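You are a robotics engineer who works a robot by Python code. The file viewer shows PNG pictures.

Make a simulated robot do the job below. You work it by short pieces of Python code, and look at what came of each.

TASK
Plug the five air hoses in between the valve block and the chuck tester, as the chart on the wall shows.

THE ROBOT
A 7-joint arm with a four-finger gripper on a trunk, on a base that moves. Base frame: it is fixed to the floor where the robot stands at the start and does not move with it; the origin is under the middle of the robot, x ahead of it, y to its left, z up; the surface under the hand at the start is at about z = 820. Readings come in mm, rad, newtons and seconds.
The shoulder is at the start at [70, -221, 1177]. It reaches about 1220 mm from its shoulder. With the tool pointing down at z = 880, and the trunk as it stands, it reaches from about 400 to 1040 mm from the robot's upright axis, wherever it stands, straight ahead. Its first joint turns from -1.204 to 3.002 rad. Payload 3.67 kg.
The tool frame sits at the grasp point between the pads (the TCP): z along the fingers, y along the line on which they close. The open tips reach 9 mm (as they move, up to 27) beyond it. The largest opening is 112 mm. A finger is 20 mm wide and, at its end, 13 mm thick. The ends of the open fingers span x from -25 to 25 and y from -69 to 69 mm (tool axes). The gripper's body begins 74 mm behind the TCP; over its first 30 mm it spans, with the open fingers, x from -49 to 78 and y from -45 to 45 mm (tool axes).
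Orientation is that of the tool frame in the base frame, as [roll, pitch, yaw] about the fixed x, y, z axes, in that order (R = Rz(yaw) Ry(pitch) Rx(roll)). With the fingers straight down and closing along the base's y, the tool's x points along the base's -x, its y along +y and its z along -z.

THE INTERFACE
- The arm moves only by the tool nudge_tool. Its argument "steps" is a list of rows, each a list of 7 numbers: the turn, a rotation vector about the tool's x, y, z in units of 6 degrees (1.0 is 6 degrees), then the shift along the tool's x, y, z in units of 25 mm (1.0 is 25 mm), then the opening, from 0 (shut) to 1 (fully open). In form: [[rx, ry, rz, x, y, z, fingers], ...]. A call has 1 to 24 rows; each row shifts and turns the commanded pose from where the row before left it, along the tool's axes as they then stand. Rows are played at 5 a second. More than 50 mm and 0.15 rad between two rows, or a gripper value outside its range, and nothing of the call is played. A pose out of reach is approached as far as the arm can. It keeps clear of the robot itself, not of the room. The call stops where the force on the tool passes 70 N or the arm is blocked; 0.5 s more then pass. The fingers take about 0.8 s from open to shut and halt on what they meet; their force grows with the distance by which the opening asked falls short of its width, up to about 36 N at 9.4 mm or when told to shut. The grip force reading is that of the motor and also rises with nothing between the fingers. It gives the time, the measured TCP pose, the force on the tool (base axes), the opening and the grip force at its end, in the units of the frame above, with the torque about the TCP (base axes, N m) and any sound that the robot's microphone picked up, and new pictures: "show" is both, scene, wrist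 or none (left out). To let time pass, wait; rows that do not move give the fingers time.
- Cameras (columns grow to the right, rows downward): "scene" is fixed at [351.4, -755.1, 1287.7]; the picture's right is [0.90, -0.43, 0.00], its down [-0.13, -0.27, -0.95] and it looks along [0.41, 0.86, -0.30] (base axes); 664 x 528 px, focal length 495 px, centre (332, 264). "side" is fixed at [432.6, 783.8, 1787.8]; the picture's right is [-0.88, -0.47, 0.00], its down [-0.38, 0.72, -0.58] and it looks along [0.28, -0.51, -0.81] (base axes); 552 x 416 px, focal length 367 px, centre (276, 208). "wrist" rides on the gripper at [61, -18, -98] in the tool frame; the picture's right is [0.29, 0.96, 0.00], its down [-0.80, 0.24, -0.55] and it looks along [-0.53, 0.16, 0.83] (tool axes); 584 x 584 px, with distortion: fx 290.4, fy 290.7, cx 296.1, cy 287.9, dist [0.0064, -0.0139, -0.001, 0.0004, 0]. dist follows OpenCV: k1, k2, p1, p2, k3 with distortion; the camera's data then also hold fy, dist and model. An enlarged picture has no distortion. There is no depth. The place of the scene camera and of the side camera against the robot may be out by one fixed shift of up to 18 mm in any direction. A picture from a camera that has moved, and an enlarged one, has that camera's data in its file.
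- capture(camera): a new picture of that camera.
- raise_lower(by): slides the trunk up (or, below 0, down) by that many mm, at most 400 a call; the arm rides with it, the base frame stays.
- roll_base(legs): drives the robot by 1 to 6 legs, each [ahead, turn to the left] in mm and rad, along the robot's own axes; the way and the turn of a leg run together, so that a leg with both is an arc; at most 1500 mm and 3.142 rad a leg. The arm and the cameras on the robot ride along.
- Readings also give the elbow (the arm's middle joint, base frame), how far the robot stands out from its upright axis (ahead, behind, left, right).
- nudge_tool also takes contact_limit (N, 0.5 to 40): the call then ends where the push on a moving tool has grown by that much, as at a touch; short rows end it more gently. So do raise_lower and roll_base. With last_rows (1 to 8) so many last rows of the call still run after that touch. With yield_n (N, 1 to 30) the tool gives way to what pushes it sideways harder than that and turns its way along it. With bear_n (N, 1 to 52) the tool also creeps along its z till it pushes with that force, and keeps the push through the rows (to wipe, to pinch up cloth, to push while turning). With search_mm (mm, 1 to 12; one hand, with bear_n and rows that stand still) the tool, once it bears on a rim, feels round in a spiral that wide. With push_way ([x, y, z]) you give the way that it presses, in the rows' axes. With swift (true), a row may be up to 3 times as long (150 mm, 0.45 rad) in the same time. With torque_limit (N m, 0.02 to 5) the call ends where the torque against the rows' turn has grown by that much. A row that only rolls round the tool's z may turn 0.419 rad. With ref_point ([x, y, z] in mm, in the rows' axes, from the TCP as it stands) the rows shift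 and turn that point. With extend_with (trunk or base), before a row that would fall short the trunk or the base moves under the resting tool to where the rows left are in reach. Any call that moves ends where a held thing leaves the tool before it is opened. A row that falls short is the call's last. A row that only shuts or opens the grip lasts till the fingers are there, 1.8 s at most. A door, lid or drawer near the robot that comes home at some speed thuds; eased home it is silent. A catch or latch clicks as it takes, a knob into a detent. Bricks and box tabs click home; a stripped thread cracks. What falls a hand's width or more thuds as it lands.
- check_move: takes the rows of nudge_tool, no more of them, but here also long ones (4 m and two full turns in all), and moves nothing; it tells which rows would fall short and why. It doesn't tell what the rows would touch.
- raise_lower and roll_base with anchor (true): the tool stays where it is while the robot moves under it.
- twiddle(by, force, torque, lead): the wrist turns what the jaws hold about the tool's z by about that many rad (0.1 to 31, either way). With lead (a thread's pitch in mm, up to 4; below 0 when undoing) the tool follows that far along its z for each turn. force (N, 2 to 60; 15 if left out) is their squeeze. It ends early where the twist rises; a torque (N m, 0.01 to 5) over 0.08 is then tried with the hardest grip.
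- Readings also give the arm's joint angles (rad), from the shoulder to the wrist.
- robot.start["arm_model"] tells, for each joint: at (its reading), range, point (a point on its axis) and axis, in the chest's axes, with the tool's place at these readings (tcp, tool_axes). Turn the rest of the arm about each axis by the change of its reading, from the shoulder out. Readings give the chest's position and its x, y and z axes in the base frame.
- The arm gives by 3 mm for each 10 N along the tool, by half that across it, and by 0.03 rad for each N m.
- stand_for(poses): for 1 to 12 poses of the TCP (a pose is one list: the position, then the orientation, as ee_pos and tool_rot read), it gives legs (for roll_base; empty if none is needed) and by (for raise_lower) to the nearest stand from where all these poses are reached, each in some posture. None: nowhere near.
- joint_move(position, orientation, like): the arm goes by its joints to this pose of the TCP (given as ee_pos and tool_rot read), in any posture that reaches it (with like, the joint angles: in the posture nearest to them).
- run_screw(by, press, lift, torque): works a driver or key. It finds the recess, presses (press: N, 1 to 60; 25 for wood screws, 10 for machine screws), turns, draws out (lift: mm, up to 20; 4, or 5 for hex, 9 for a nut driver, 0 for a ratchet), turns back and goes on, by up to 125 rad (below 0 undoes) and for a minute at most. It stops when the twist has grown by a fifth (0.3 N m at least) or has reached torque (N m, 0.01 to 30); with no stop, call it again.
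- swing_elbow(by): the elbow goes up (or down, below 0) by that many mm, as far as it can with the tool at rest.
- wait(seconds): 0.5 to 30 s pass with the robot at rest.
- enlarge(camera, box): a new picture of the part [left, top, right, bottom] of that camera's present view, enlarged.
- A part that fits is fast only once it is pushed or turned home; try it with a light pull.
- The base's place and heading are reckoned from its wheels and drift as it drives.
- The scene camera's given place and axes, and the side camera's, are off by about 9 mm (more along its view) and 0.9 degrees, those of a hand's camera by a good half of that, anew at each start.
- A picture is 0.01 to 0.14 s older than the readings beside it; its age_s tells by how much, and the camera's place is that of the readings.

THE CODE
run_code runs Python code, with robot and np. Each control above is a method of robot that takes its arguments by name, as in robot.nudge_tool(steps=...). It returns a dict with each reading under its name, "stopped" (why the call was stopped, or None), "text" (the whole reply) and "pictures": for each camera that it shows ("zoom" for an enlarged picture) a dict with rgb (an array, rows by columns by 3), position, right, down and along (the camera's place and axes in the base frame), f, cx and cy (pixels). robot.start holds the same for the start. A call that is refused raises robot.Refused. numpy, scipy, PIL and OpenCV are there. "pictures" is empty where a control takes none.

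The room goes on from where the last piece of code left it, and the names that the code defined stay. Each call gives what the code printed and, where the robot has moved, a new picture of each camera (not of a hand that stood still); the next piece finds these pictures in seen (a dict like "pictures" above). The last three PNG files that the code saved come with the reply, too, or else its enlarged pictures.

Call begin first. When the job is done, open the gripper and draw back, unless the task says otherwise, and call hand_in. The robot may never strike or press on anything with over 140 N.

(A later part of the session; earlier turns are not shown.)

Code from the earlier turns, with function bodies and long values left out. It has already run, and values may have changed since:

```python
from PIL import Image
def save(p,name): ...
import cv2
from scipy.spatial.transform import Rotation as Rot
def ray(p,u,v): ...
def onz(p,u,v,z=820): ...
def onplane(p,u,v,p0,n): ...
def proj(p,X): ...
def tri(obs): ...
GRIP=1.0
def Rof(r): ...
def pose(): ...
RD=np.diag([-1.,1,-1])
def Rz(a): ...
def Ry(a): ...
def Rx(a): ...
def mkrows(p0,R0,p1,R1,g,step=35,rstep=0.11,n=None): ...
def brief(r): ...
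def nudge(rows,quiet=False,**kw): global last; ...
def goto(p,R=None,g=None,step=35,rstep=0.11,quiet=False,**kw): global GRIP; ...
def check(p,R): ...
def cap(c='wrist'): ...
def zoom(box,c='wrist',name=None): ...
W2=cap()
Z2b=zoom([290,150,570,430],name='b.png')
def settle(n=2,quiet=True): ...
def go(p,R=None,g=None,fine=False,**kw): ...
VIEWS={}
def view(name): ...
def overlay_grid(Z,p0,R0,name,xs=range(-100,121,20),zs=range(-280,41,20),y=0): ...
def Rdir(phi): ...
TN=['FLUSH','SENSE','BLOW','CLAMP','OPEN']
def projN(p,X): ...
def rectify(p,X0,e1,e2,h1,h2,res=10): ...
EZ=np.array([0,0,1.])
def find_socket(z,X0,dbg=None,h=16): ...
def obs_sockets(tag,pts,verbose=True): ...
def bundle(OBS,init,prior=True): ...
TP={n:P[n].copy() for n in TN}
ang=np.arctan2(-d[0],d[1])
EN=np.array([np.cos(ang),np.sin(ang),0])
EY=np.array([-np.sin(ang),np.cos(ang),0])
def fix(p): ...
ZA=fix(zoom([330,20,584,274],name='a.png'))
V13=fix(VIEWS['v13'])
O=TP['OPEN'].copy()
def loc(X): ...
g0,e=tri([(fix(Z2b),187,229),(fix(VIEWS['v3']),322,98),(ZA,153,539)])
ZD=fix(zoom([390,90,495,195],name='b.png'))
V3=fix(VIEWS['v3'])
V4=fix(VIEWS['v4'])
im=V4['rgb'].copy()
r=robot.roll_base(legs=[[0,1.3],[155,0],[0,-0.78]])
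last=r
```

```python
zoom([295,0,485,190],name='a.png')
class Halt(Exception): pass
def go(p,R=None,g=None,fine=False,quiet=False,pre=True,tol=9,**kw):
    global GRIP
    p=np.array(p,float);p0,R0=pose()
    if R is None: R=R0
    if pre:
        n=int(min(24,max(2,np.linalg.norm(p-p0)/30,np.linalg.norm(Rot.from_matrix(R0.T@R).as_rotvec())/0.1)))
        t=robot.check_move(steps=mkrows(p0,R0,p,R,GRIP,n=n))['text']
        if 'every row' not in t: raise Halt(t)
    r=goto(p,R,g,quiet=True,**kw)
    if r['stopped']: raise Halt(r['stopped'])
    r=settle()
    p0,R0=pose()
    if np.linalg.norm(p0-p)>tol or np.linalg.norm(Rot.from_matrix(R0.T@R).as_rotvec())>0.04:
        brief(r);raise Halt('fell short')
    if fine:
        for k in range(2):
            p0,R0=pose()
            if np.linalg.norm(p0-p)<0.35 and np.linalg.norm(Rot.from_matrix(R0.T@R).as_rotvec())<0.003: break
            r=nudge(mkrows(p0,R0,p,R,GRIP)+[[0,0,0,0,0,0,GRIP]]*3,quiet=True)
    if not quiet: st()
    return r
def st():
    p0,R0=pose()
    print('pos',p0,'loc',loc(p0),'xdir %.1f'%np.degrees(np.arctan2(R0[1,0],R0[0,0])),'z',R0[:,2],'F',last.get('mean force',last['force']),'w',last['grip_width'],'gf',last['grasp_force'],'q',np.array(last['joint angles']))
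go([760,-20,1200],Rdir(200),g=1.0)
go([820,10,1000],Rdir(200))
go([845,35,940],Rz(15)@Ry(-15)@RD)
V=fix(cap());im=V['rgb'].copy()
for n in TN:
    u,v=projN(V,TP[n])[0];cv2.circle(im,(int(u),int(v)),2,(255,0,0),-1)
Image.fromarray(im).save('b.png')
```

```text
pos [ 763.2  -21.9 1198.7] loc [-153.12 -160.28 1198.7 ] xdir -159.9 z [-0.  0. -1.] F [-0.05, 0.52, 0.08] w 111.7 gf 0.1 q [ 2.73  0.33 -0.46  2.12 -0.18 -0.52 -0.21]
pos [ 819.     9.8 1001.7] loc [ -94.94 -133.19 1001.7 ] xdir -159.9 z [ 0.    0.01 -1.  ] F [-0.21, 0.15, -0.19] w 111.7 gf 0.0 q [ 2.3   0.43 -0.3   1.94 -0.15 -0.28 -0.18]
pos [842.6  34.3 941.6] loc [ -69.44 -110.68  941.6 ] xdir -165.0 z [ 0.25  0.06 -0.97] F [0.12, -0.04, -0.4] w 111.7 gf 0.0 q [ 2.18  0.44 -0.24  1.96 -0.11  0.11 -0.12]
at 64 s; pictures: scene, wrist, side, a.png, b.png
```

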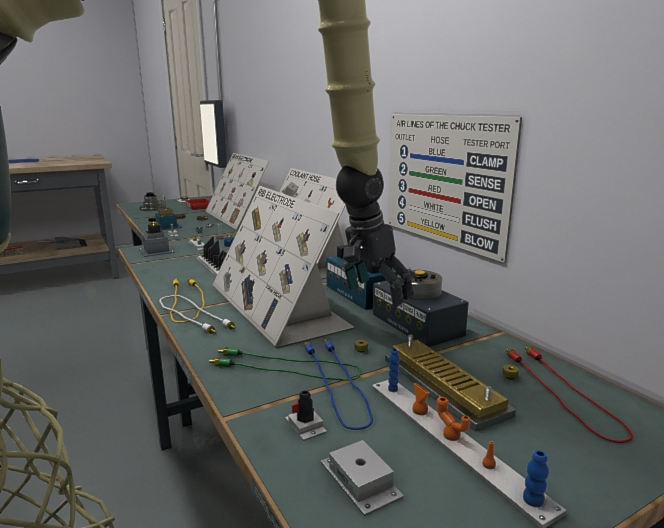

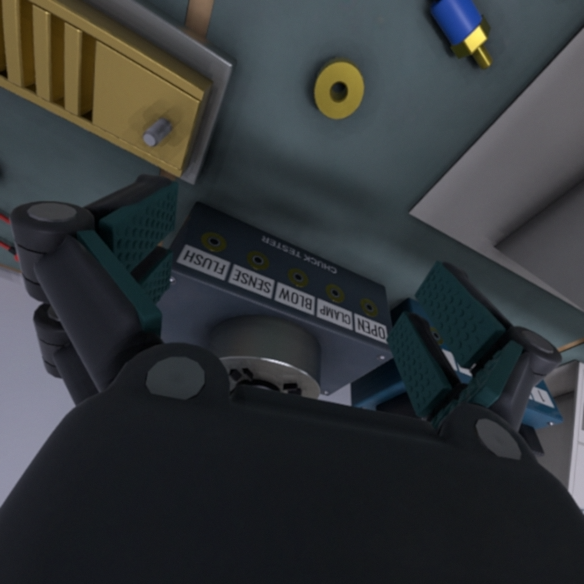

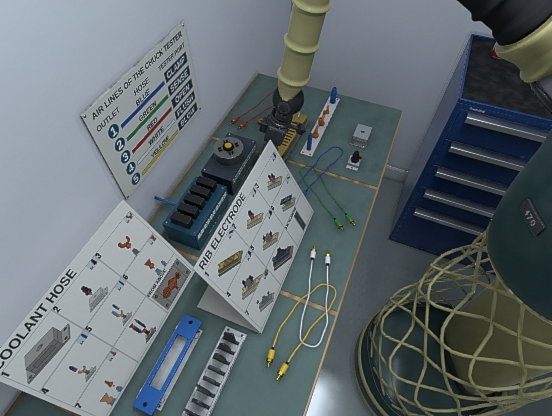

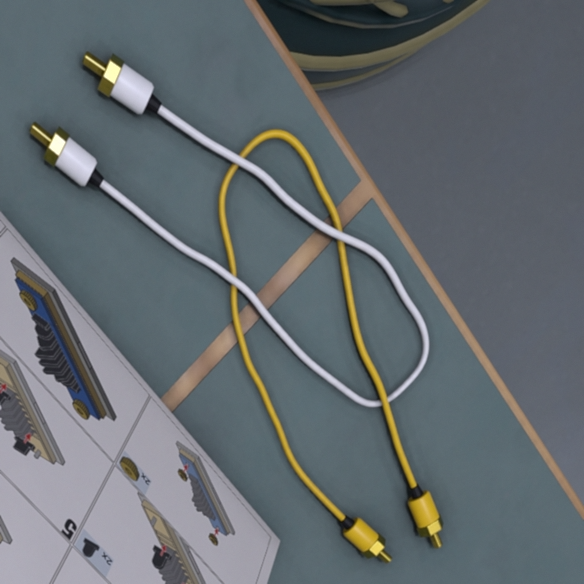

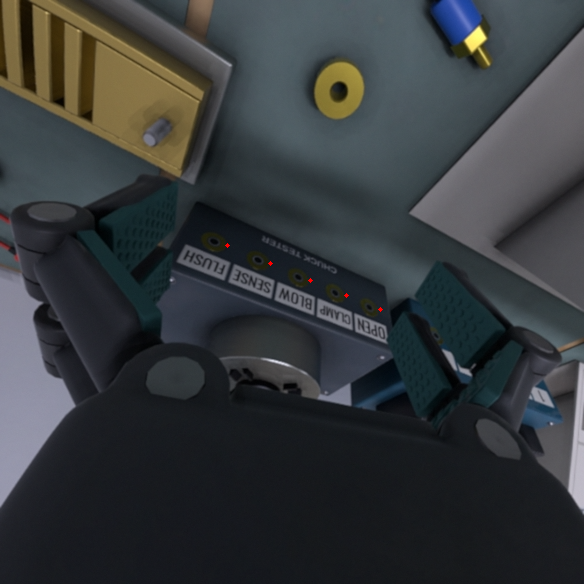

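```python
def see_sockets(pts,verbose=True,h=19):
    V=fix(cap());out={}
    for n,X in pts.items():
        u,v=projN(V,X)[0]
        if not(20<u<564 and 20<v<420): continue
        hw=49
        u=min(max(u,hw),584-hw);v=min(max(v,hw),584-hw)
        z=fix(zoom([u-hw,v-hw,u+hw,v+hw]))
        X2,s1,s2,dd=find_socket(z,X,h=h)
        ok=s1>0.7 and s2>0.55
        if verbose: print(n,'d loc',np.array([(X2-X)@EY,X2[2]-X[2]]),round(float(s1),2),round(float(s2),2),ok)
        if ok:
            d=X2-z['position'];out[n]=(z['position'].copy(),d/np.linalg.norm(d))
    return out
OLDTP={k:v.copy() for k,v in TP.items()}
for n in TN: TP[n]=TP[n]-EY*8
RAYS=[see_sockets(TP)]
from scipy.spatial import cKDTree
def boxpts(x0,x1,y0,y1,z0,z1,s=4):
    xs=np.linspace(x0,x1,max(2,int((x1-x0)/s)+1));ys=np.linspace(y0,y1,max(2,int((y1-y0)/s)+1));zs=np.linspace(z0,z1,max(2,int((z1-z0)/s)+1))
    G=np.stack(np.meshgrid(xs,ys,zs,indexing='ij'),-1);m=np.ones(G.shape[:3],bool);m[1:-1,1:-1,1:-1]=False
    return G[m]
def quad(a,b,y0,y1,s=4):
    n=int(np.hypot(b[0]-a[0],b[1]-a[1])/s)+2
    return np.array([[a[0]+(b[0]-a[0])*t,y,a[1]+(b[1]-a[1])*t] for t in np.linspace(0,1,n) for y in np.linspace(y0,y1,int((y1-y0)/s)+2)])
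OB={}
OB['board']=np.vstack([quad((-256,822),(-116,1082),-17,410),quad((-262,822),(-122,1086),-17,410)])
OB['gusset']=np.vstack([quad((-83+(-141+83)*t,820+210*t),(-255+(255-141)*t,820+210*t),y,y+5) for t in np.linspace(0,1,50) for y in (69,316)])
OB['tester']=boxpts(0,118,-162,22,820,899)
OB['chuck']=np.array([[62+r*np.cos(a),-70+r*np.sin(a),z] for r,z in [(43,903),(43,910),(43,918),(43,925),(43,931),(35,935),(25,936),(12,939)] for a in np.linspace(0,6.28,60)])
OB['valve']=np.vstack([boxpts(0,100,48,245,820,903),boxpts(17,85,58,235,903,933)])
OB['easel2']=quad((-25,822),(118,1086),305,700)
TREES={k:cKDTree(v) for k,v in OB.items()}
def handspheres(w):
    S_={}
    tip=27-18*(w/112)**2
    f=[]
    for sy in(-1,1):
        for x in(-19,-11,11,19):
            for z in np.arange(tip-6,tip-46,-5): f.append([x,sy*(w/2+6.5),z,6.8])
            a=np.array([sy*(w/2+10),tip-45]);b=np.array([sy*28,-70])
            for t in np.linspace(0,1,8): q=a+(b-a)*t;f.append([x*0.8,q[0],q[1],10])
    S_['fingers']=np.array(f)
    S_['body']=np.array([[x,y,z,6] for x,y,z in boxpts(-22,22,-39,39,-136,-72,8)]+[[x,y,z,5] for x,y,z in boxpts(-43,-30,-20,20,-114,-82,8)])
    S_['cam']=np.array([[66,-19,-108,21],[62,-19,-134,5]])
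    S_['wrist']=np.array([[0,0,z,33] for z in range(-150,-200,-10)]+[[0,0,-221,46]])
    return S_
def unloc(q): return O+EN*q[0]+EY*q[1]+EZ*q[2]
def locN(X): X=np.array(X)-O; return np.stack([X@EN,X@EY,X[:,2]],1)
def clear(p,R,w,elbow=None,show=3):
    out=[]
    H={k:np.c_[np.array(p)+v[:,:3]@R.T,v[:,3]] for k,v in handspheres(w).items()}
    if elbow is not None:
        wc=np.array(p)+R@np.array([0,0,-221.]);e=np.array(elbow);d=(e-wc)/np.linalg.norm(e-wc)
        H['forearm']=np.array([list(wc+d*t)+[47] for t in range(30,400,10)])
    for k,v in H.items():
        L=locN(v[:,:3])
        for o,T in TREES.items(): out.append((round(float((T.query(L)[0]-v[:,3]).min()),1),k,o))
    out.sort();return out[:show]
def Rl(phi): return Rdir(phi+np.degrees(ang))
p0,R0=pose();print(clear(p0,R0,112,last['elbow']))
for q,phi in [((-45,-20,960),235),((-42,60,965),245),((-42,120,965),235),((-45,150,965),200)]:
    print(q,phi,clear(unloc(q),Rl(phi),70))
for phi in (0,180):
  for y in (74,109,144,214):
    print(phi,y,clear(unloc((-51,y,879)),Rl(phi),17,show=4))
```

```text
FLUSH d loc [-2.15  1.55] 0.92 0.81 True
SENSE d loc [-2.45  1.8 ] 0.92 0.85 True
BLOW d loc [-2.85  1.95] 0.93 0.88 True
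CLAMP d loc [-3.45  2.15] 0.94 0.9 True
OPEN d loc [-3.8  2.1] 0.94 0.92 True
[(53.5, 'fingers', 'tester'), (54.9, 'body', 'board'), (60.1, 'fingers', 'board')]
(-45, -20, 960) 235 [(20.5, 'body', 'board'), (28.4, 'fingers', 'chuck'), (40.3, 'fingers', 'tester')]
(-42, 60, 965) 245 [(15.7, 'fingers', 'valve'), (23.6, 'body', 'board'), (24.9, 'fingers', 'gusset')]
(-42, 120, 965) 235 [(16.1, 'fingers', 'valve'), (23.6, 'body', 'board'), (31.5, 'cam', 'board')]
(-45, 150, 965) 200 [(-3.1, 'cam', 'board'), (28.2, 'fingers', 'valve'), (31.1, 'body', 'board')]
0 74 [(18.1, 'fingers', 'gusset'), (21.5, 'wrist', 'board'), (22.0, 'body', 'gusset'), (25.2, 'fingers', 'valve')]
0 109 [(21.5, 'wrist', 'board'), (23.6, 'fingers', 'gusset'), (25.2, 'fingers', 'valve'), (25.8, 'body', 'gusset')]
0 144 [(21.5, 'wrist', 'board'), (25.2, 'fingers', 'valve'), (33.0, 'cam', 'valve'), (43.4, 'body', 'valve')]
0 214 [(21.4, 'wrist', 'board'), (25.2, 'fingers', 'valve'), (33.1, 'cam', 'valve'), (43.4, 'body', 'valve')]
180 74 [(-2.7, 'cam', 'gusset'), (18.1, 'fingers', 'gusset'), (21.5, 'wrist', 'board'), (23.2, 'cam', 'board')]
180 109 [(-1.2, 'cam', 'gusset'), (21.5, 'wrist', 'board'), (23.2, 'cam', 'board'), (23.6, 'fingers', 'gusset')]
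180 144 [(21.5, 'wrist', 'board'), (23.2, 'cam', 'board'), (25.2, 'fingers', 'valve'), (31.3, 'cam', 'gusset')]
180 214 [(21.4, 'wrist', 'board'), (23.2, 'cam', 'board'), (25.2, 'fingers', 'valve'), (32.5, 'body', 'valve')]
at 64 s; pictures: 146_zoom.png, 147_zoom.png, 148_zoom.png
```

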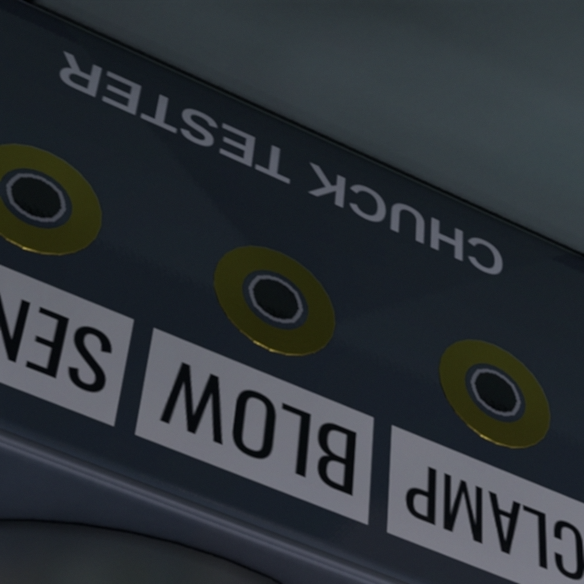

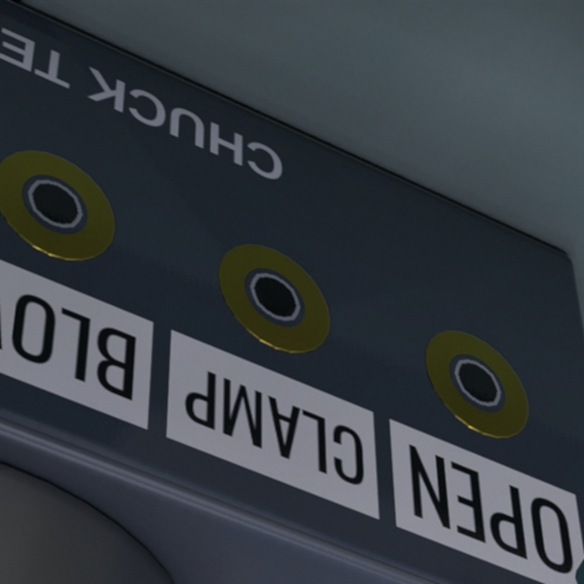

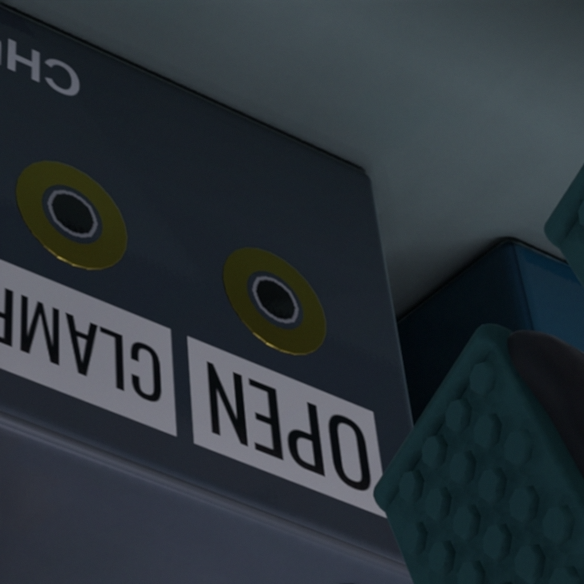

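```python
def atz(r_,z=859.2): o,d=r_; return o+d*(z-o[2])/d[2]
def refit(raysets):
    global O,EN,EY,ang
    pts=[];ys=[]
    for rs in raysets:
        for n,r_ in rs.items():
            if n in TN: pts.append(atz(r_)[:2]);ys.append((TN.index(n)-4)*35.)
    pts=np.array(pts);ys=np.array(ys)
    A=np.c_[np.ones(len(ys)),ys];c=np.linalg.lstsq(A,pts,rcond=None)[0]
    e=c[1]/np.linalg.norm(c[1]);ang=np.arctan2(-e[0],e[1])
    EN=np.array([np.cos(ang),np.sin(ang),0]);EY=np.array([-np.sin(ang),np.cos(ang),0])
    O=np.r_[(pts-ys[:,None]*e).mean(0),0]
    for n in TN: TP[n]=unloc((0,(TN.index(n)-4)*35.,859.2))
    print('O',O,'ang',np.degrees(ang),'scale',np.linalg.norm(c[1]),'res',np.abs(pts-O[:2]-ys[:,None]*e).max(0))
refit(RAYS)
go(unloc((-60,-90,950)),Rl(200),g=0.62)
RAYS.append(see_sockets(TP))
refit(RAYS)
go(unloc((-45,-20,960)),Rl(235))
print(clear(*pose(),70,last['elbow']))
VP={str(5-i):unloc((0,74+35*i,859.2)) for i in range(5)}
go(unloc((-42,60,965)),Rl(245))
print(clear(*pose(),70,last['elbow']))
V=fix(cap());im=V['rgb'].copy()
for n in VP:
    u,v=projN(V,VP[n])[0];cv2.circle(im,(int(u),int(v)),2,(255,0,0),-1)
Image.fromarray(im).save('b.png')
```

```text
O [905.73 140.29   0.  ] ang 4.375753008115353 scale 1.002826261563484 res [0.04 0.31]
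pos [853.1  47.1 947.2] loc [-59.59 -88.9  947.2 ] xdir -155.6 z [-0.  0. -1.] F [-0.03, -0.05, -0.23] w 69.1 gf 0.1 q [ 2.15  0.42 -0.21  1.8  -0.17 -0.3  -0.19]
FLUSH d loc [-8.7 -7.1] 0.2 0.19 False
SENSE d loc [ 0.8  -0.65] 0.72 0.79 True
BLOW d loc [ 1.  -0.6] 0.9 0.83 True
CLAMP d loc [ 1.1  -0.55] 0.9 0.84 True
OPEN d loc [ 1.1  -0.55] 0.91 0.86 True
O [905.52 140.62   0.  ] ang 4.405249583312576 scale 1.0034339698378327 res [0.28 0.64]
pos [862.4 116.1 960.1] loc [-44.88 -21.13 960.1 ] xdir -120.8 z [-0.  0. -1.] F [-0.07, 0.03, -0.16] w 69.1 gf 0.1 q [ 2.15  0.4  -0.09  1.77 -0.4  -0.36 -0.51]
[(20.7, 'body', 'board'), (27.7, 'fingers', 'chuck'), (40.3, 'fingers', 'tester')]
pos [859.3 201.3 963.6] loc [-41.42  64.05 963.6 ] xdir -110.8 z [-0. -0. -1.] F [0.18, 0.22, -0.02] w 69.1 gf 0.0 q [ 2.12  0.32  0.    1.72 -0.43 -0.41 -0.55]
[(14.2, 'fingers', 'valve'), (24.1, 'body', 'board'), (24.2, 'fingers', 'gusset')]
at 72 s; pictures: scene, wrist, side, b.png
```

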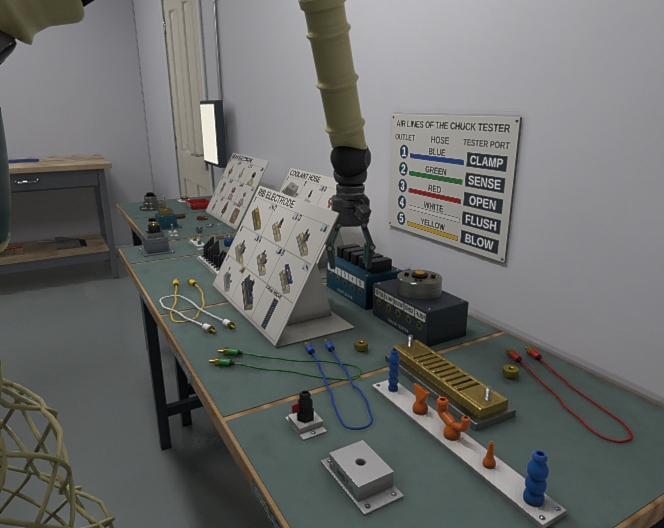

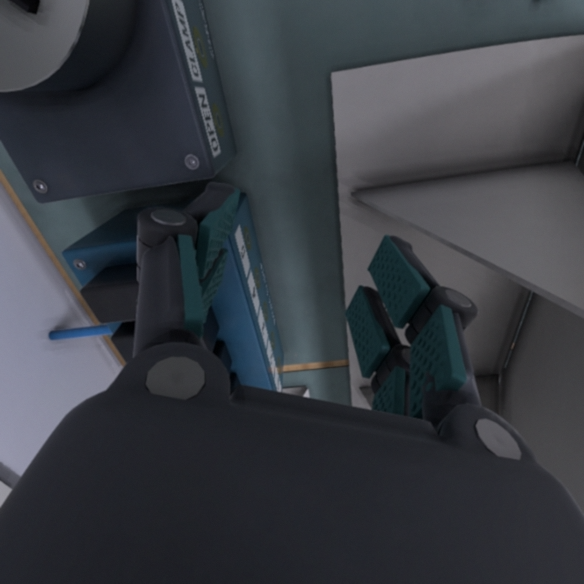

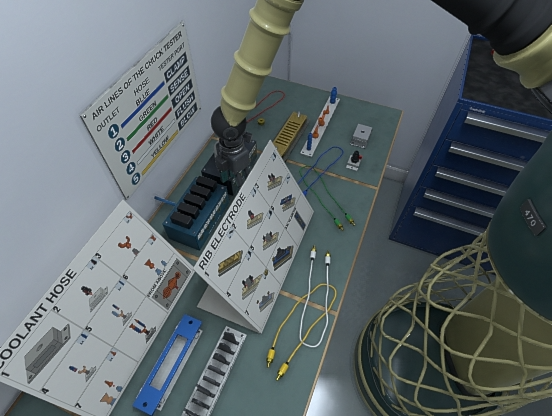

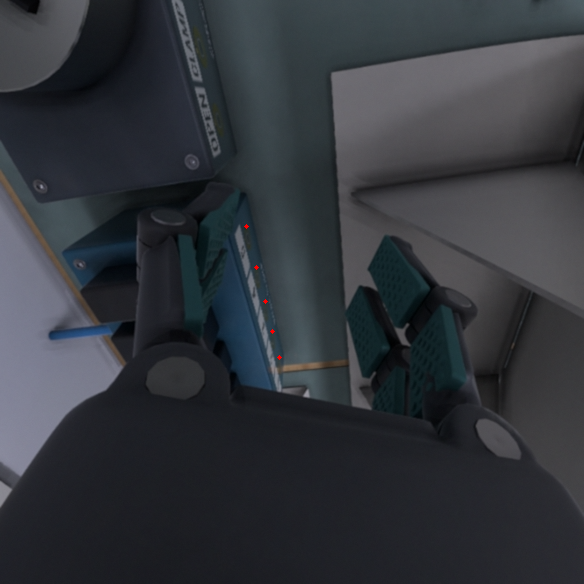

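```python
def pathclear(p,R,w=None,p0=None,R0=None):
    if p0 is None: p0,R0=pose()
    if w is None: w=max(last['grip_width'],GRIP*112)
    rv=Rot.from_matrix(R0.T@R).as_rotvec()
    n=int(max(1,np.linalg.norm(p-p0)/12,np.linalg.norm(rv)/0.1))+1
    return min(clear(p0+(p-p0)*t,R0@Rot.from_rotvec(rv*t).as_matrix(),w,show=1)[0]+(round(t,2),) for t in np.linspace(0,1,n+1)[1:])
def sgo(p,R=None,g=None,minc=8,**kw):
    p=np.array(p,float)
    if R is None: R=pose()[1]
    w=max(last['grip_width'],(GRIP if g is None else g)*112)
    c=pathclear(p,R,w)
    if c[0]<minc: raise Halt('clearance %s'%(c,))
    r=go(p,R,g,**kw)
    if not kw.get('quiet'): print('    path clearance',c,'now',clear(*pose(),last['grip_width'],last['elbow'],show=1))
    return r
def grip(g,n=4,quiet=False):
    global GRIP
    GRIP=g;r=nudge([[0,0,0,0,0,0,g]]*n,quiet=True)
    if not quiet: st()
    return r
grip(0.3)
sgo(unloc((-45,190,955)),Rl(245))
sgo(unloc((-46,190,905)),Rl(235))
sgo(unloc((-46,190,900)),Rl(195))
grip(0.5)
V=fix(cap());im=V['rgb'].copy()
for n in VP:
    u,v=projN(V,VP[n])[0];cv2.circle(im,(int(u),int(v)),2,(255,0,0),-1)
Image.fromarray(im).save('b.png')
```

```text
pos [859.3 201.1 963.7] loc [-41.44  63.85 963.7 ] xdir -110.8 z [-0. -0. -1.] F [0.17, -0.09, 0.02] w 33.2 gf 0.0 q [ 2.12  0.32  0.    1.72 -0.43 -0.41 -0.55]
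pos [847.3 327.3 956.4] loc [-43.71 190.6  956.4 ] xdir -110.4 z [ 0.  0. -1.] F [-0.04, 0.33, -0.04] w 33.2 gf 0.0 q [ 2.05  0.16  0.1   1.61 -0.36 -0.46 -0.45]
    path clearance (20.4, 'body', 'board', np.float64(1.0)) now [(21.6, 'body', 'board')]
pos [842.9 326.2 905.4] loc [-48.18 189.84 905.4 ] xdir -120.4 z [-0. -0. -1.] F [0.17, 0.02, -0.02] w 33.2 gf 0.0 q [ 1.97  0.12  0.07  1.56 -0.28 -0.42 -0.33]
    path clearance (8.9, 'fingers', 'valve', np.float64(0.8)) now [(11.6, 'fingers', 'valve')]
pos [845.2 324.9 898.9] loc [-45.99 188.37 898.9 ] xdir -160.8 z [-0. -0. -1.] F [0.01, -0.2, 0.01] w 33.2 gf 0.1 q [ 1.96  0.04 -0.03  1.56  0.02 -0.4   0.14]
    path clearance (11.0, 'fingers', 'valve', np.float64(0.25)) now [(15.0, 'fingers', 'valve')]
pos [845.6 324.7 898.6] loc [-45.61 188.14 898.6 ] xdir -160.8 z [-0. -0. -1.] F [-0.07, 0.0, 0.01] w 55.9 gf 0.0 q [ 1.96  0.04 -0.03  1.56  0.02 -0.4   0.14]
at 82 s; pictures: scene, wrist, side, b.png
```

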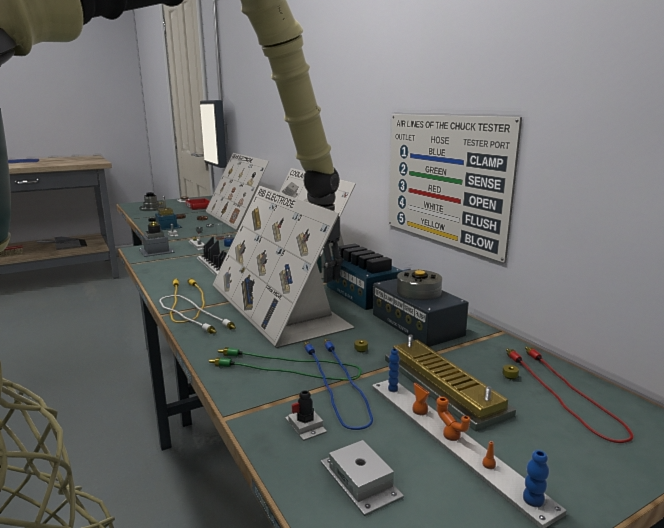

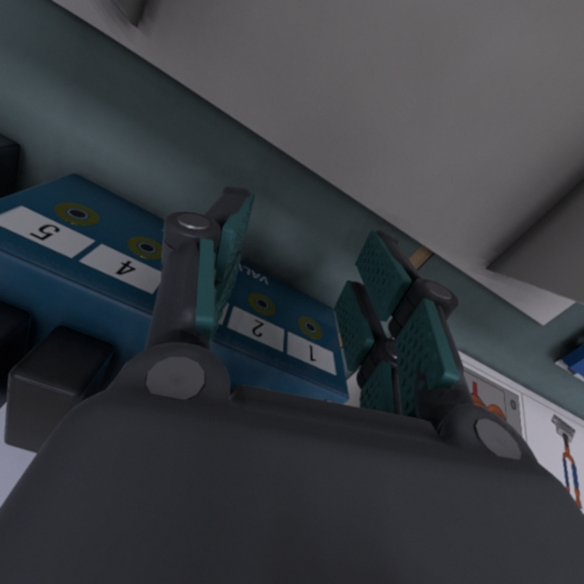

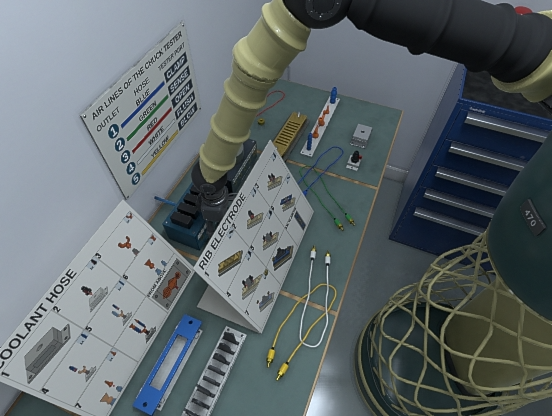

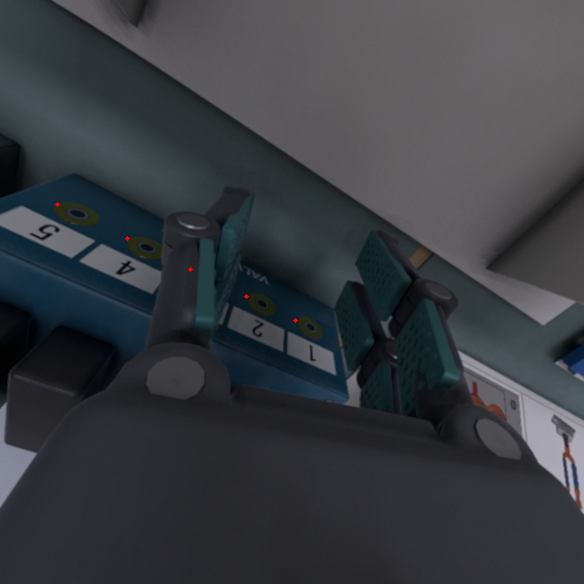

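```python
VP={str(5-i):unloc((0,84+35*i,859.2)) for i in range(5)}
r1=see_sockets(VP,h=16)
for n in r1: print(n,loc(atz(r1[n])))
sgo(unloc((-46,165,895)),Rl(180))
r2=see_sockets(VP,h=16)
for n in r2: print(n,loc(atz(r2[n])))
sgo(unloc((-46,215,930)),Rl(180))
r3=see_sockets(VP,h=16)
for n in r3: print(n,loc(atz(r3[n])))
save(cap(),'a.png')
```

```text
5 d loc [-0.7 -0.7] 0.83 0.71 True
4 d loc [-0.05 -0.7 ] 0.85 0.72 True
3 d loc [-0.35  1.35] 0.04 0.05 False
2 d loc [ 0.85 -0.75] 0.87 0.77 True
1 d loc [ 1.1 -0.7] 0.87 0.79 True
5 [ -0.49  83.64 859.2 ]
4 [ -0.49 119.12 859.2 ]
2 [ -0.53 189.66 859.2 ]
1 [ -0.49 224.75 859.2 ]
pos [847.5 301.6 896.6] loc [-45.49 164.96 896.6 ] xdir -175.7 z [ 0.  0. -1.] F [-0.06, -0.02, 0.26] w 55.9 gf 0.0 q [ 1.96  0.04 -0.07  1.58  0.12 -0.37  0.28]
    path clearance (14.4, 'fingers', 'valve', np.float64(0.33)) now [(19.5, 'cam', 'board')]
5 d loc [ 0.45 -0.9 ] 0.87 0.79 True
4 d loc [-3.7  5.8] 0.2 0.07 False
3 d loc [ 0.6 -1.2] 0.89 0.81 True
2 d loc [ 0.55 -1.15] 0.89 0.83 True
1 d loc [-4.65 -4.5 ] 0.1 0.19 False
5 [ -0.7   84.86 859.2 ]
3 [ -0.93 154.54 859.2 ]
2 [ -0.9 189.2 859.2]
Traceback (most recent call last):
  File "code23", line 8, in <module>
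    sgo(unloc((-46,215,930)),Rl(180))
    ~~~^^^^^^^^^^^^^^^^^^^^^^^^^^^^^^
  File "code22", line 13, in sgo
    if c[0]<minc: raise Halt('clearance %s'%(c,))
                  ^^^^^^^^^^^^^^^^^^^^^^^^^^^^^^^
Halt: clearance (3.4, 'cam', 'board', np.float64(1.0))
at 83 s; pictures: scene, wrist, side, 191_zoom.png, 192_zoom.png, 193_zoom.png
```

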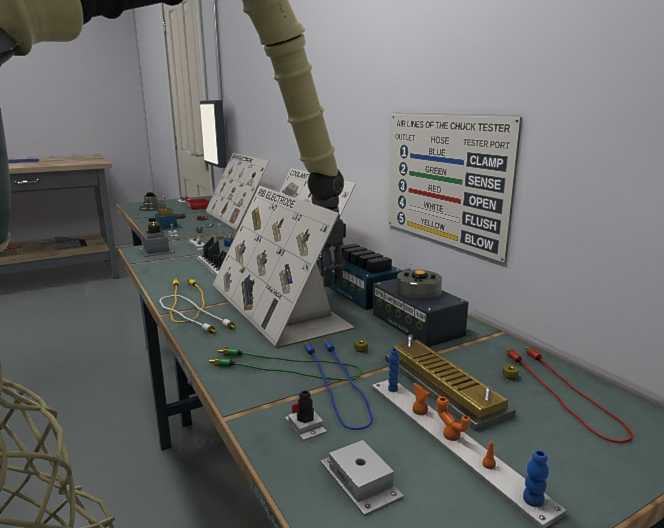

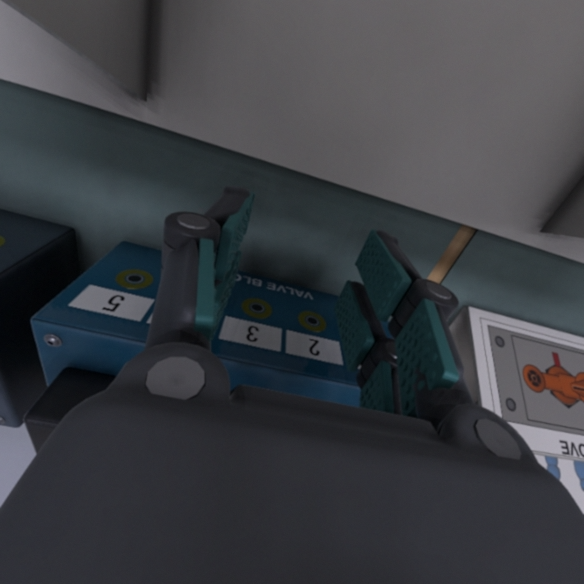

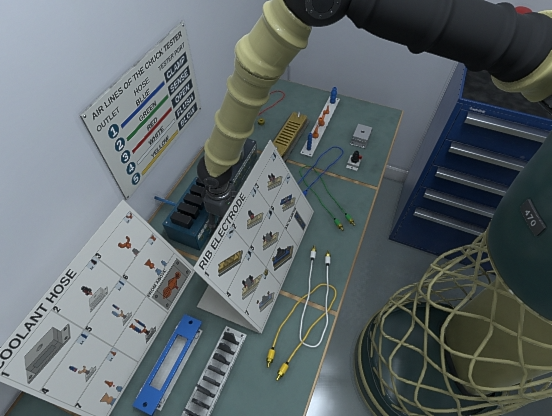

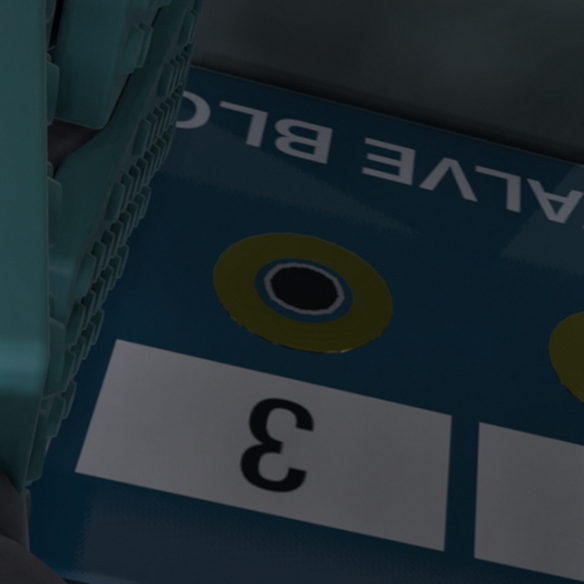

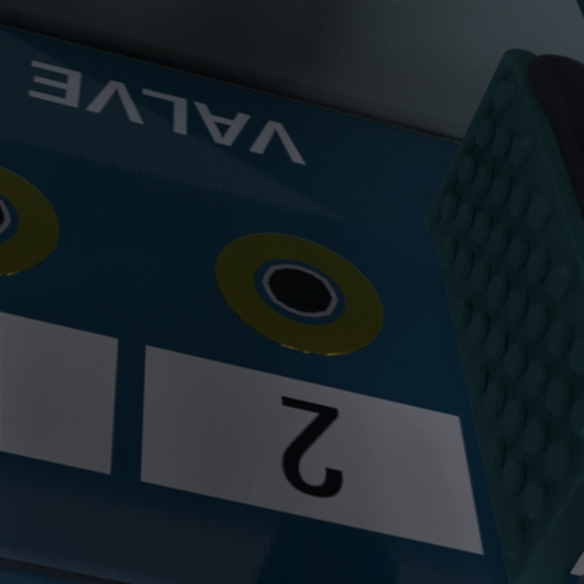

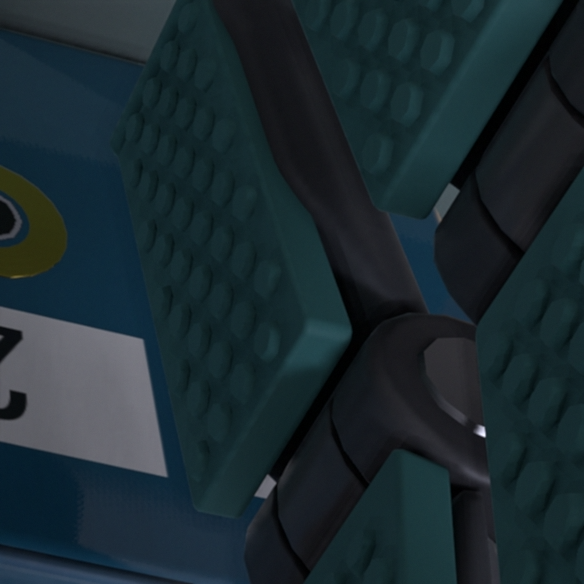

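```python
VP={str(5-i):unloc((-0.5,84.4+35*i,859.2)) for i in range(5)}
def draw(V,lines,name=None,scale=1.5):
    im=cv2.resize(V['rgb'],None,fx=scale,fy=scale,interpolation=cv2.INTER_CUBIC)
    for a,b in lines:
        P_=np.array([unloc(np.array(a)+(np.array(b)-np.array(a))*t) for t in np.linspace(0,1,25)])
        P_=P_[(P_-V['position'])@V['along']>0.35*np.linalg.norm(P_-V['position'],axis=1)]
        if len(P_)==0: continue
        for u,v in projN(V,P_)*scale: cv2.circle(im,(int(u),int(v)),1,(255,0,0),-1)
    if name: Image.fromarray(im).save(name)
    return im
LINES=[((-83,69,820),(-141,69,1030)),((-83,74,820),(-141,74,1030)),((-83,316,820),(-141,316,1030)),((-74,-12,820),(-74,405,820)),((-74,-12,820),(-260,-12,820)),((-116,-17,1082),(-116,410,1082)),((-256,-17,822),(-116,-17,1082)),((0,48,903),(0,260,903)),((0,22,899),(0,-162,899))]
Va=fix(cap())
grip(0.3)
sgo(unloc((-46,190,900)),Rl(195))
sgo(unloc((-47,190,905)),Rl(235))
sgo(unloc((-45,190,955)),Rl(245))
sgo(unloc((-45,100,955)),Rl(245))
Vb=fix(cap())
sgo(unloc((-45,-20,960)),Rl(245))
Vc=fix(cap())
draw(Va,LINES,'a.png');draw(Vb,LINES,'b.png');draw(Vc,LINES,'c.png');
```

```text
pos [848.1 302.4 897.6] loc [-44.83 165.71 897.6 ] xdir -175.7 z [ 0.  0. -1.] F [0.17, -0.01, 0.31] w 32.9 gf 0.0 q [ 1.96  0.04 -0.07  1.58  0.12 -0.38  0.28]
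pos [845.2 324.7 896.9] loc [-46.   188.17 896.9 ] xdir -160.3 z [-0. -0. -1.] F [0.33, -0.23, -0.02] w 32.9 gf 0.0 q [ 1.96  0.04 -0.02  1.56  0.02 -0.4   0.13]
    path clearance (14.8, 'fingers', 'valve', np.float64(1.0)) now [(14.9, 'fingers', 'valve')]
pos [844.8 327.9 906.5] loc [-46.16 191.39 906.5 ] xdir -120.9 z [-0. -0. -1.] F [0.16, 0.15, 0.02] w 32.9 gf 0.1 q [ 1.97  0.12  0.07  1.57 -0.28 -0.42 -0.32]
    path clearance (10.0, 'fingers', 'valve', np.float64(0.86)) now [(9.7, 'fingers', 'valve')]
pos [845.1 323.9 954.7] loc [-46.17 187.38 954.7 ] xdir -110.5 z [ 0.01  0.   -1.  ] F [-0.26, -0.15, -0.25] w 32.9 gf 0.1 q [ 2.05  0.16  0.09  1.62 -0.36 -0.45 -0.45]
    path clearance (9.3, 'fingers', 'valve', np.float64(0.2)) now [(18.5, 'body', 'board')]
pos [853.2 239.2 953.7] loc [-44.6  102.31 953.7 ] xdir -110.6 z [-0.01 -0.   -1.  ] F [0.16, 0.07, 0.01] w 32.9 gf 0.0 q [ 2.08  0.27  0.03  1.69 -0.4  -0.42 -0.52]
    path clearance (18.8, 'body', 'board', np.float64(0.12)) now [(21.7, 'body', 'board')]
pos [863.3 116.3 961.4] loc [-43.97 -21.   961.4 ] xdir -110.6 z [ 0. -0. -1.] F [-0.14, -0.08, 0.51] w 32.9 gf 0.0 q [ 2.15  0.42 -0.07  1.76 -0.47 -0.38 -0.63]
    path clearance (20.6, 'body', 'board', np.float64(0.91)) now [(22.0, 'body', 'board')]
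at 94 s; pictures: scene, wrist, side, a.png, b.png, c.png
```

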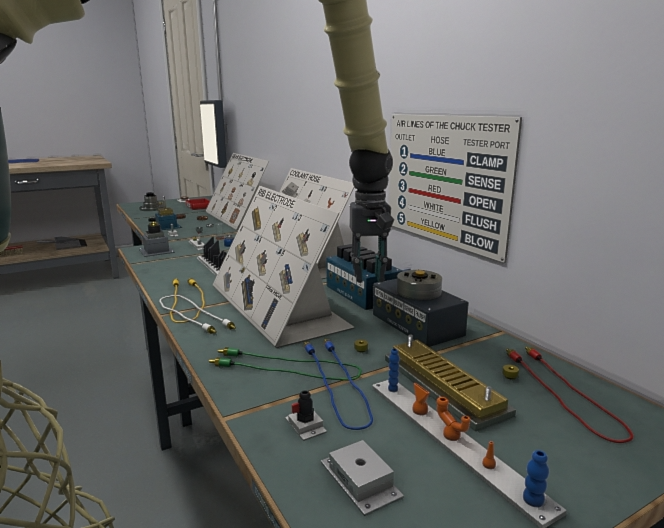

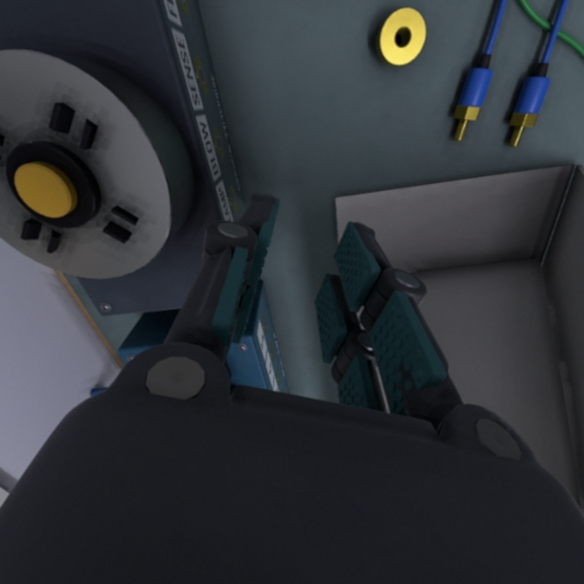

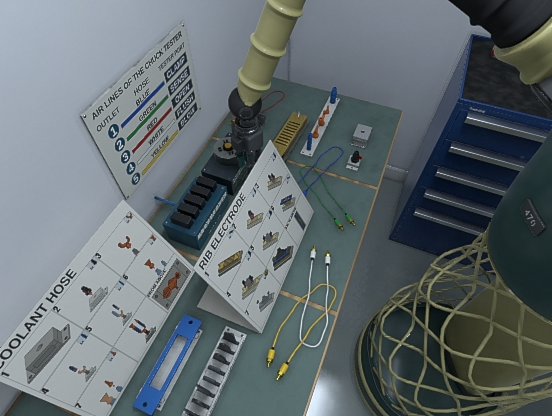

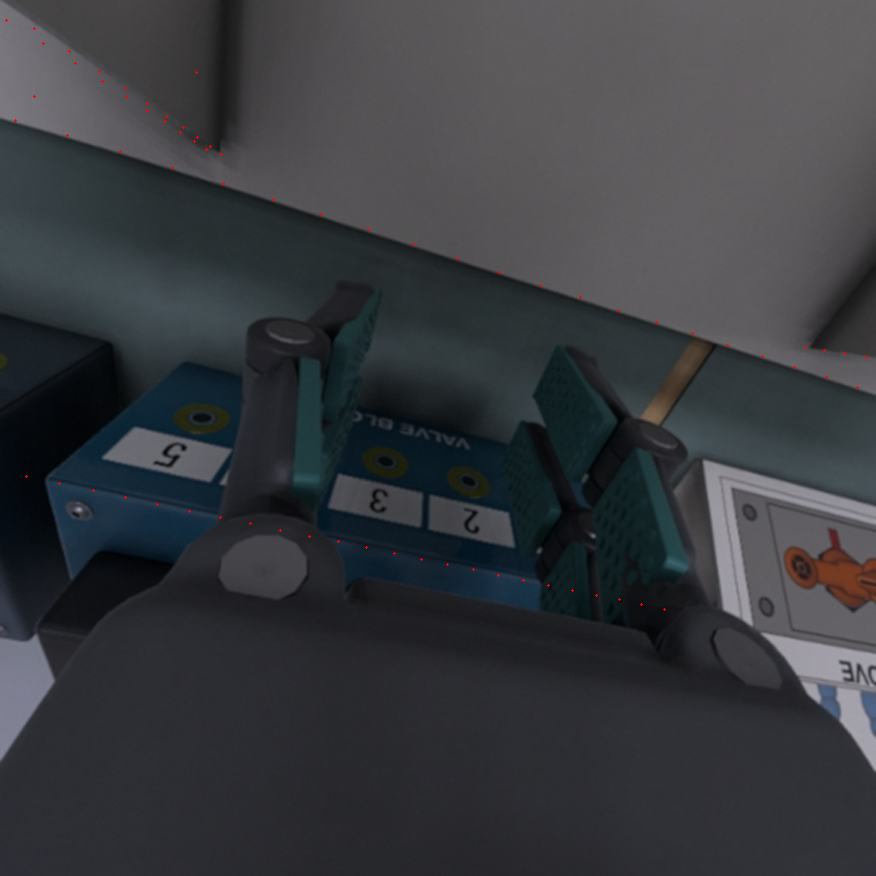

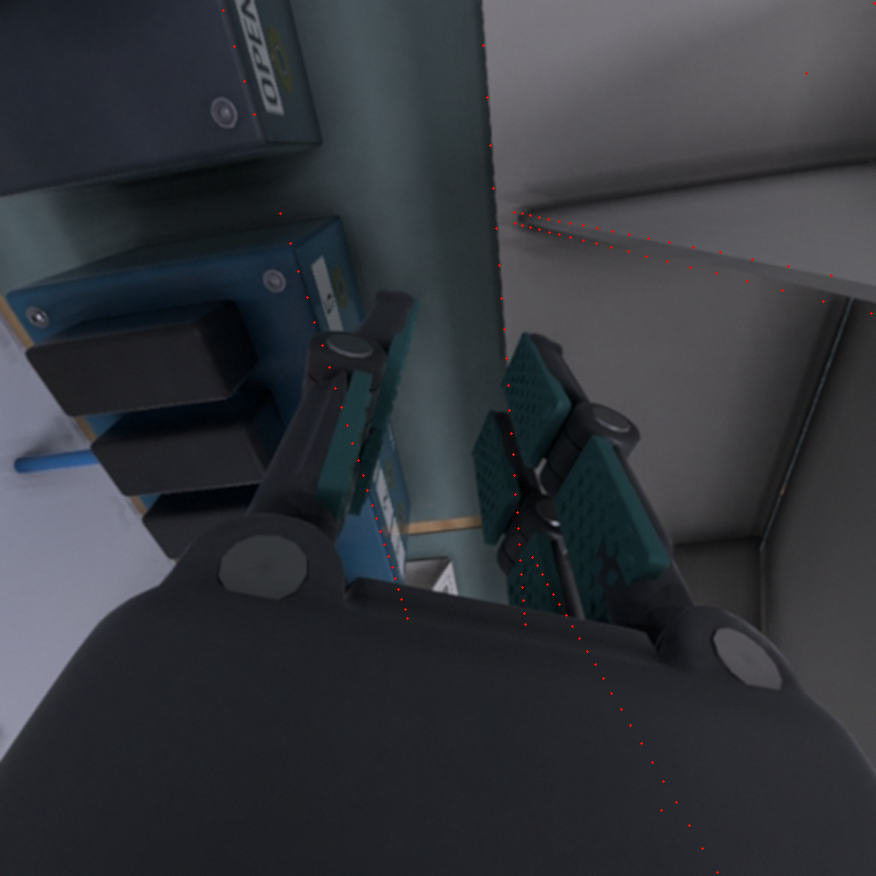

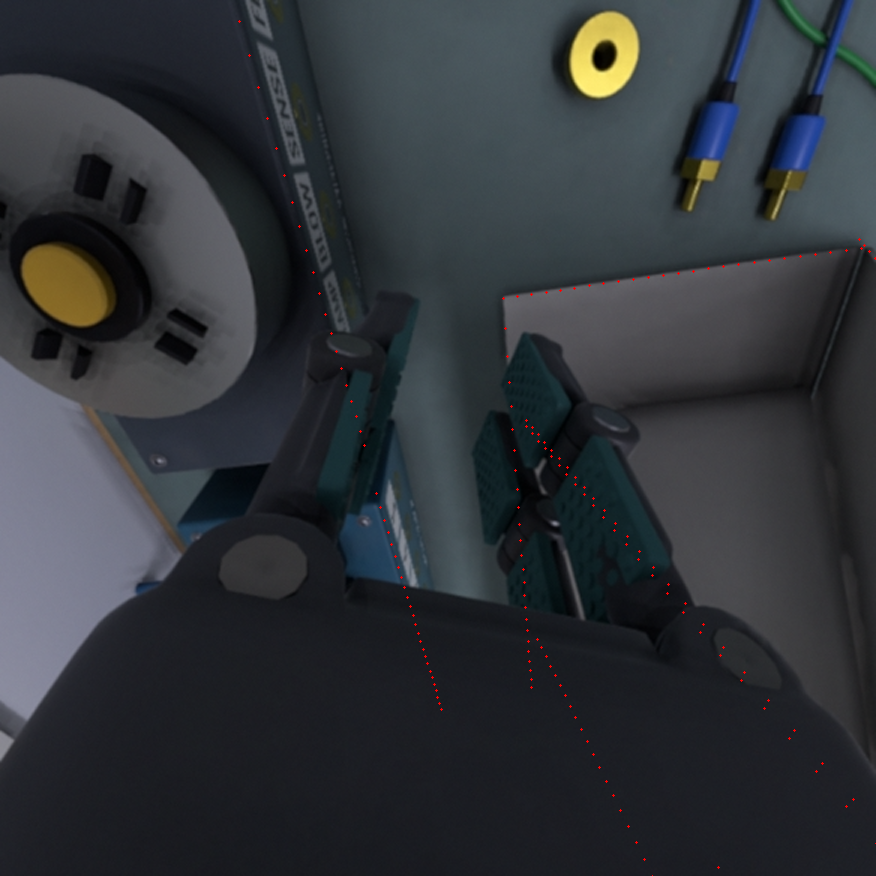

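```python
OB['valve']=np.vstack([boxpts(0,100,58,252,820,899),boxpts(17,85,68,240,899,930)]);TREES['valve']=cKDTree(OB['valve'])
sgo(unloc((-70,-120,1000)),Rl(245))
sgo(unloc((-170,-170,1130)),Rl(258),g=1.0)
r=robot.raise_lower(by=-130);last=r;st()
def ortho(V,x0,x1,y0,y1,z=823,res=2,name=None,grid=50):
    c=unloc(((x0+x1)/2,(y0+y1)/2,z))
    a=np.arange(y1,y0,-1/res);b=np.arange(x1,x0,-1/res)
    A,B=np.meshgrid(a,b)
    P_=O+B[...,None]*EN+A[...,None]*EY+EZ*z
    uv=projN(V,P_).reshape(A.shape+(2,)).astype(np.float32)
    q=P_-V['position'];bad=(q@V['along'])<0.4*np.linalg.norm(q,axis=-1);uv[bad]=-10
    im=cv2.remap(V['rgb'],uv[...,0],uv[...,1],cv2.INTER_CUBIC)
    if grid:
        ov=im.copy()
        for x in range(int(np.ceil(x0/grid))*grid,int(x1)+1,grid):
            v=int((x1-x)*res);cv2.line(ov,(0,v),(im.shape[1],v),(255,255,255),1)
        for y in range(int(np.ceil(y0/grid))*grid,int(y1)+1,grid):
            u=int((y1-y)*res);cv2.line(ov,(u,0),(u,im.shape[0]),(255,255,255),1)
        im=cv2.addWeighted(im,0.8,ov,0.2,0)
        for x in range(int(np.ceil(x0/grid))*grid,int(x1)+1,grid): cv2.putText(im,str(x),(2,int((x1-x)*res)-2),0,0.4,(255,255,0),1)
        for y in range(int(np.ceil(y0/grid))*grid,int(y1)+1,grid): cv2.putText(im,str(y),(int((y1-y)*res)+2,12),0,0.4,(255,255,0),1)
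    if name: Image.fromarray(im).save(name)
    return im
V=fix(cap())
ortho(V,-420,30,-400,80,name='a.png');
u,v=projN(V,unloc((-190,-160,823)))[0]
zoom([u-70,max(v-70,0),u+70,max(v-70,0)+140],name='b.png')
```

```text
pos [843.4  12.5 999.2] loc [ -71.78 -122.97  999.2 ] xdir -110.8 z [ 0. -0. -1.] F [0.28, 0.2, 0.08] w 32.9 gf 0.1 q [ 2.31  0.55 -0.2   1.88 -0.58 -0.37 -0.68]
    path clearance (23.8, 'body', 'board', np.float64(0.1)) now [(65.4, 'body', 'board')]
pos [ 748.5  -40.4 1130.7] loc [-170.46 -168.42 1130.7 ] xdir -97.5 z [-0.01  0.01 -1.  ] F [0.03, 0.04, 0.08] w 111.6 gf 0.1 q [ 2.73  0.56 -0.4   2.15 -0.69 -0.46 -0.88]
    path clearance (58.1, 'fingers', 'board', np.float64(0.07)) now [(145.4, 'fingers', 'board')]
pos [ 748.5  -40.4 1001. ] loc [-170.46 -168.42 1001.  ] xdir -97.5 z [-0.01  0.01 -1.  ] F [0.7, 0.9, -0.9] w 111.6 gf 0.1 q [ 2.72  0.55 -0.4   2.15 -0.67 -0.45 -0.9 ]
at 101 s; pictures: scene, wrist, side, a.png, b.png
```

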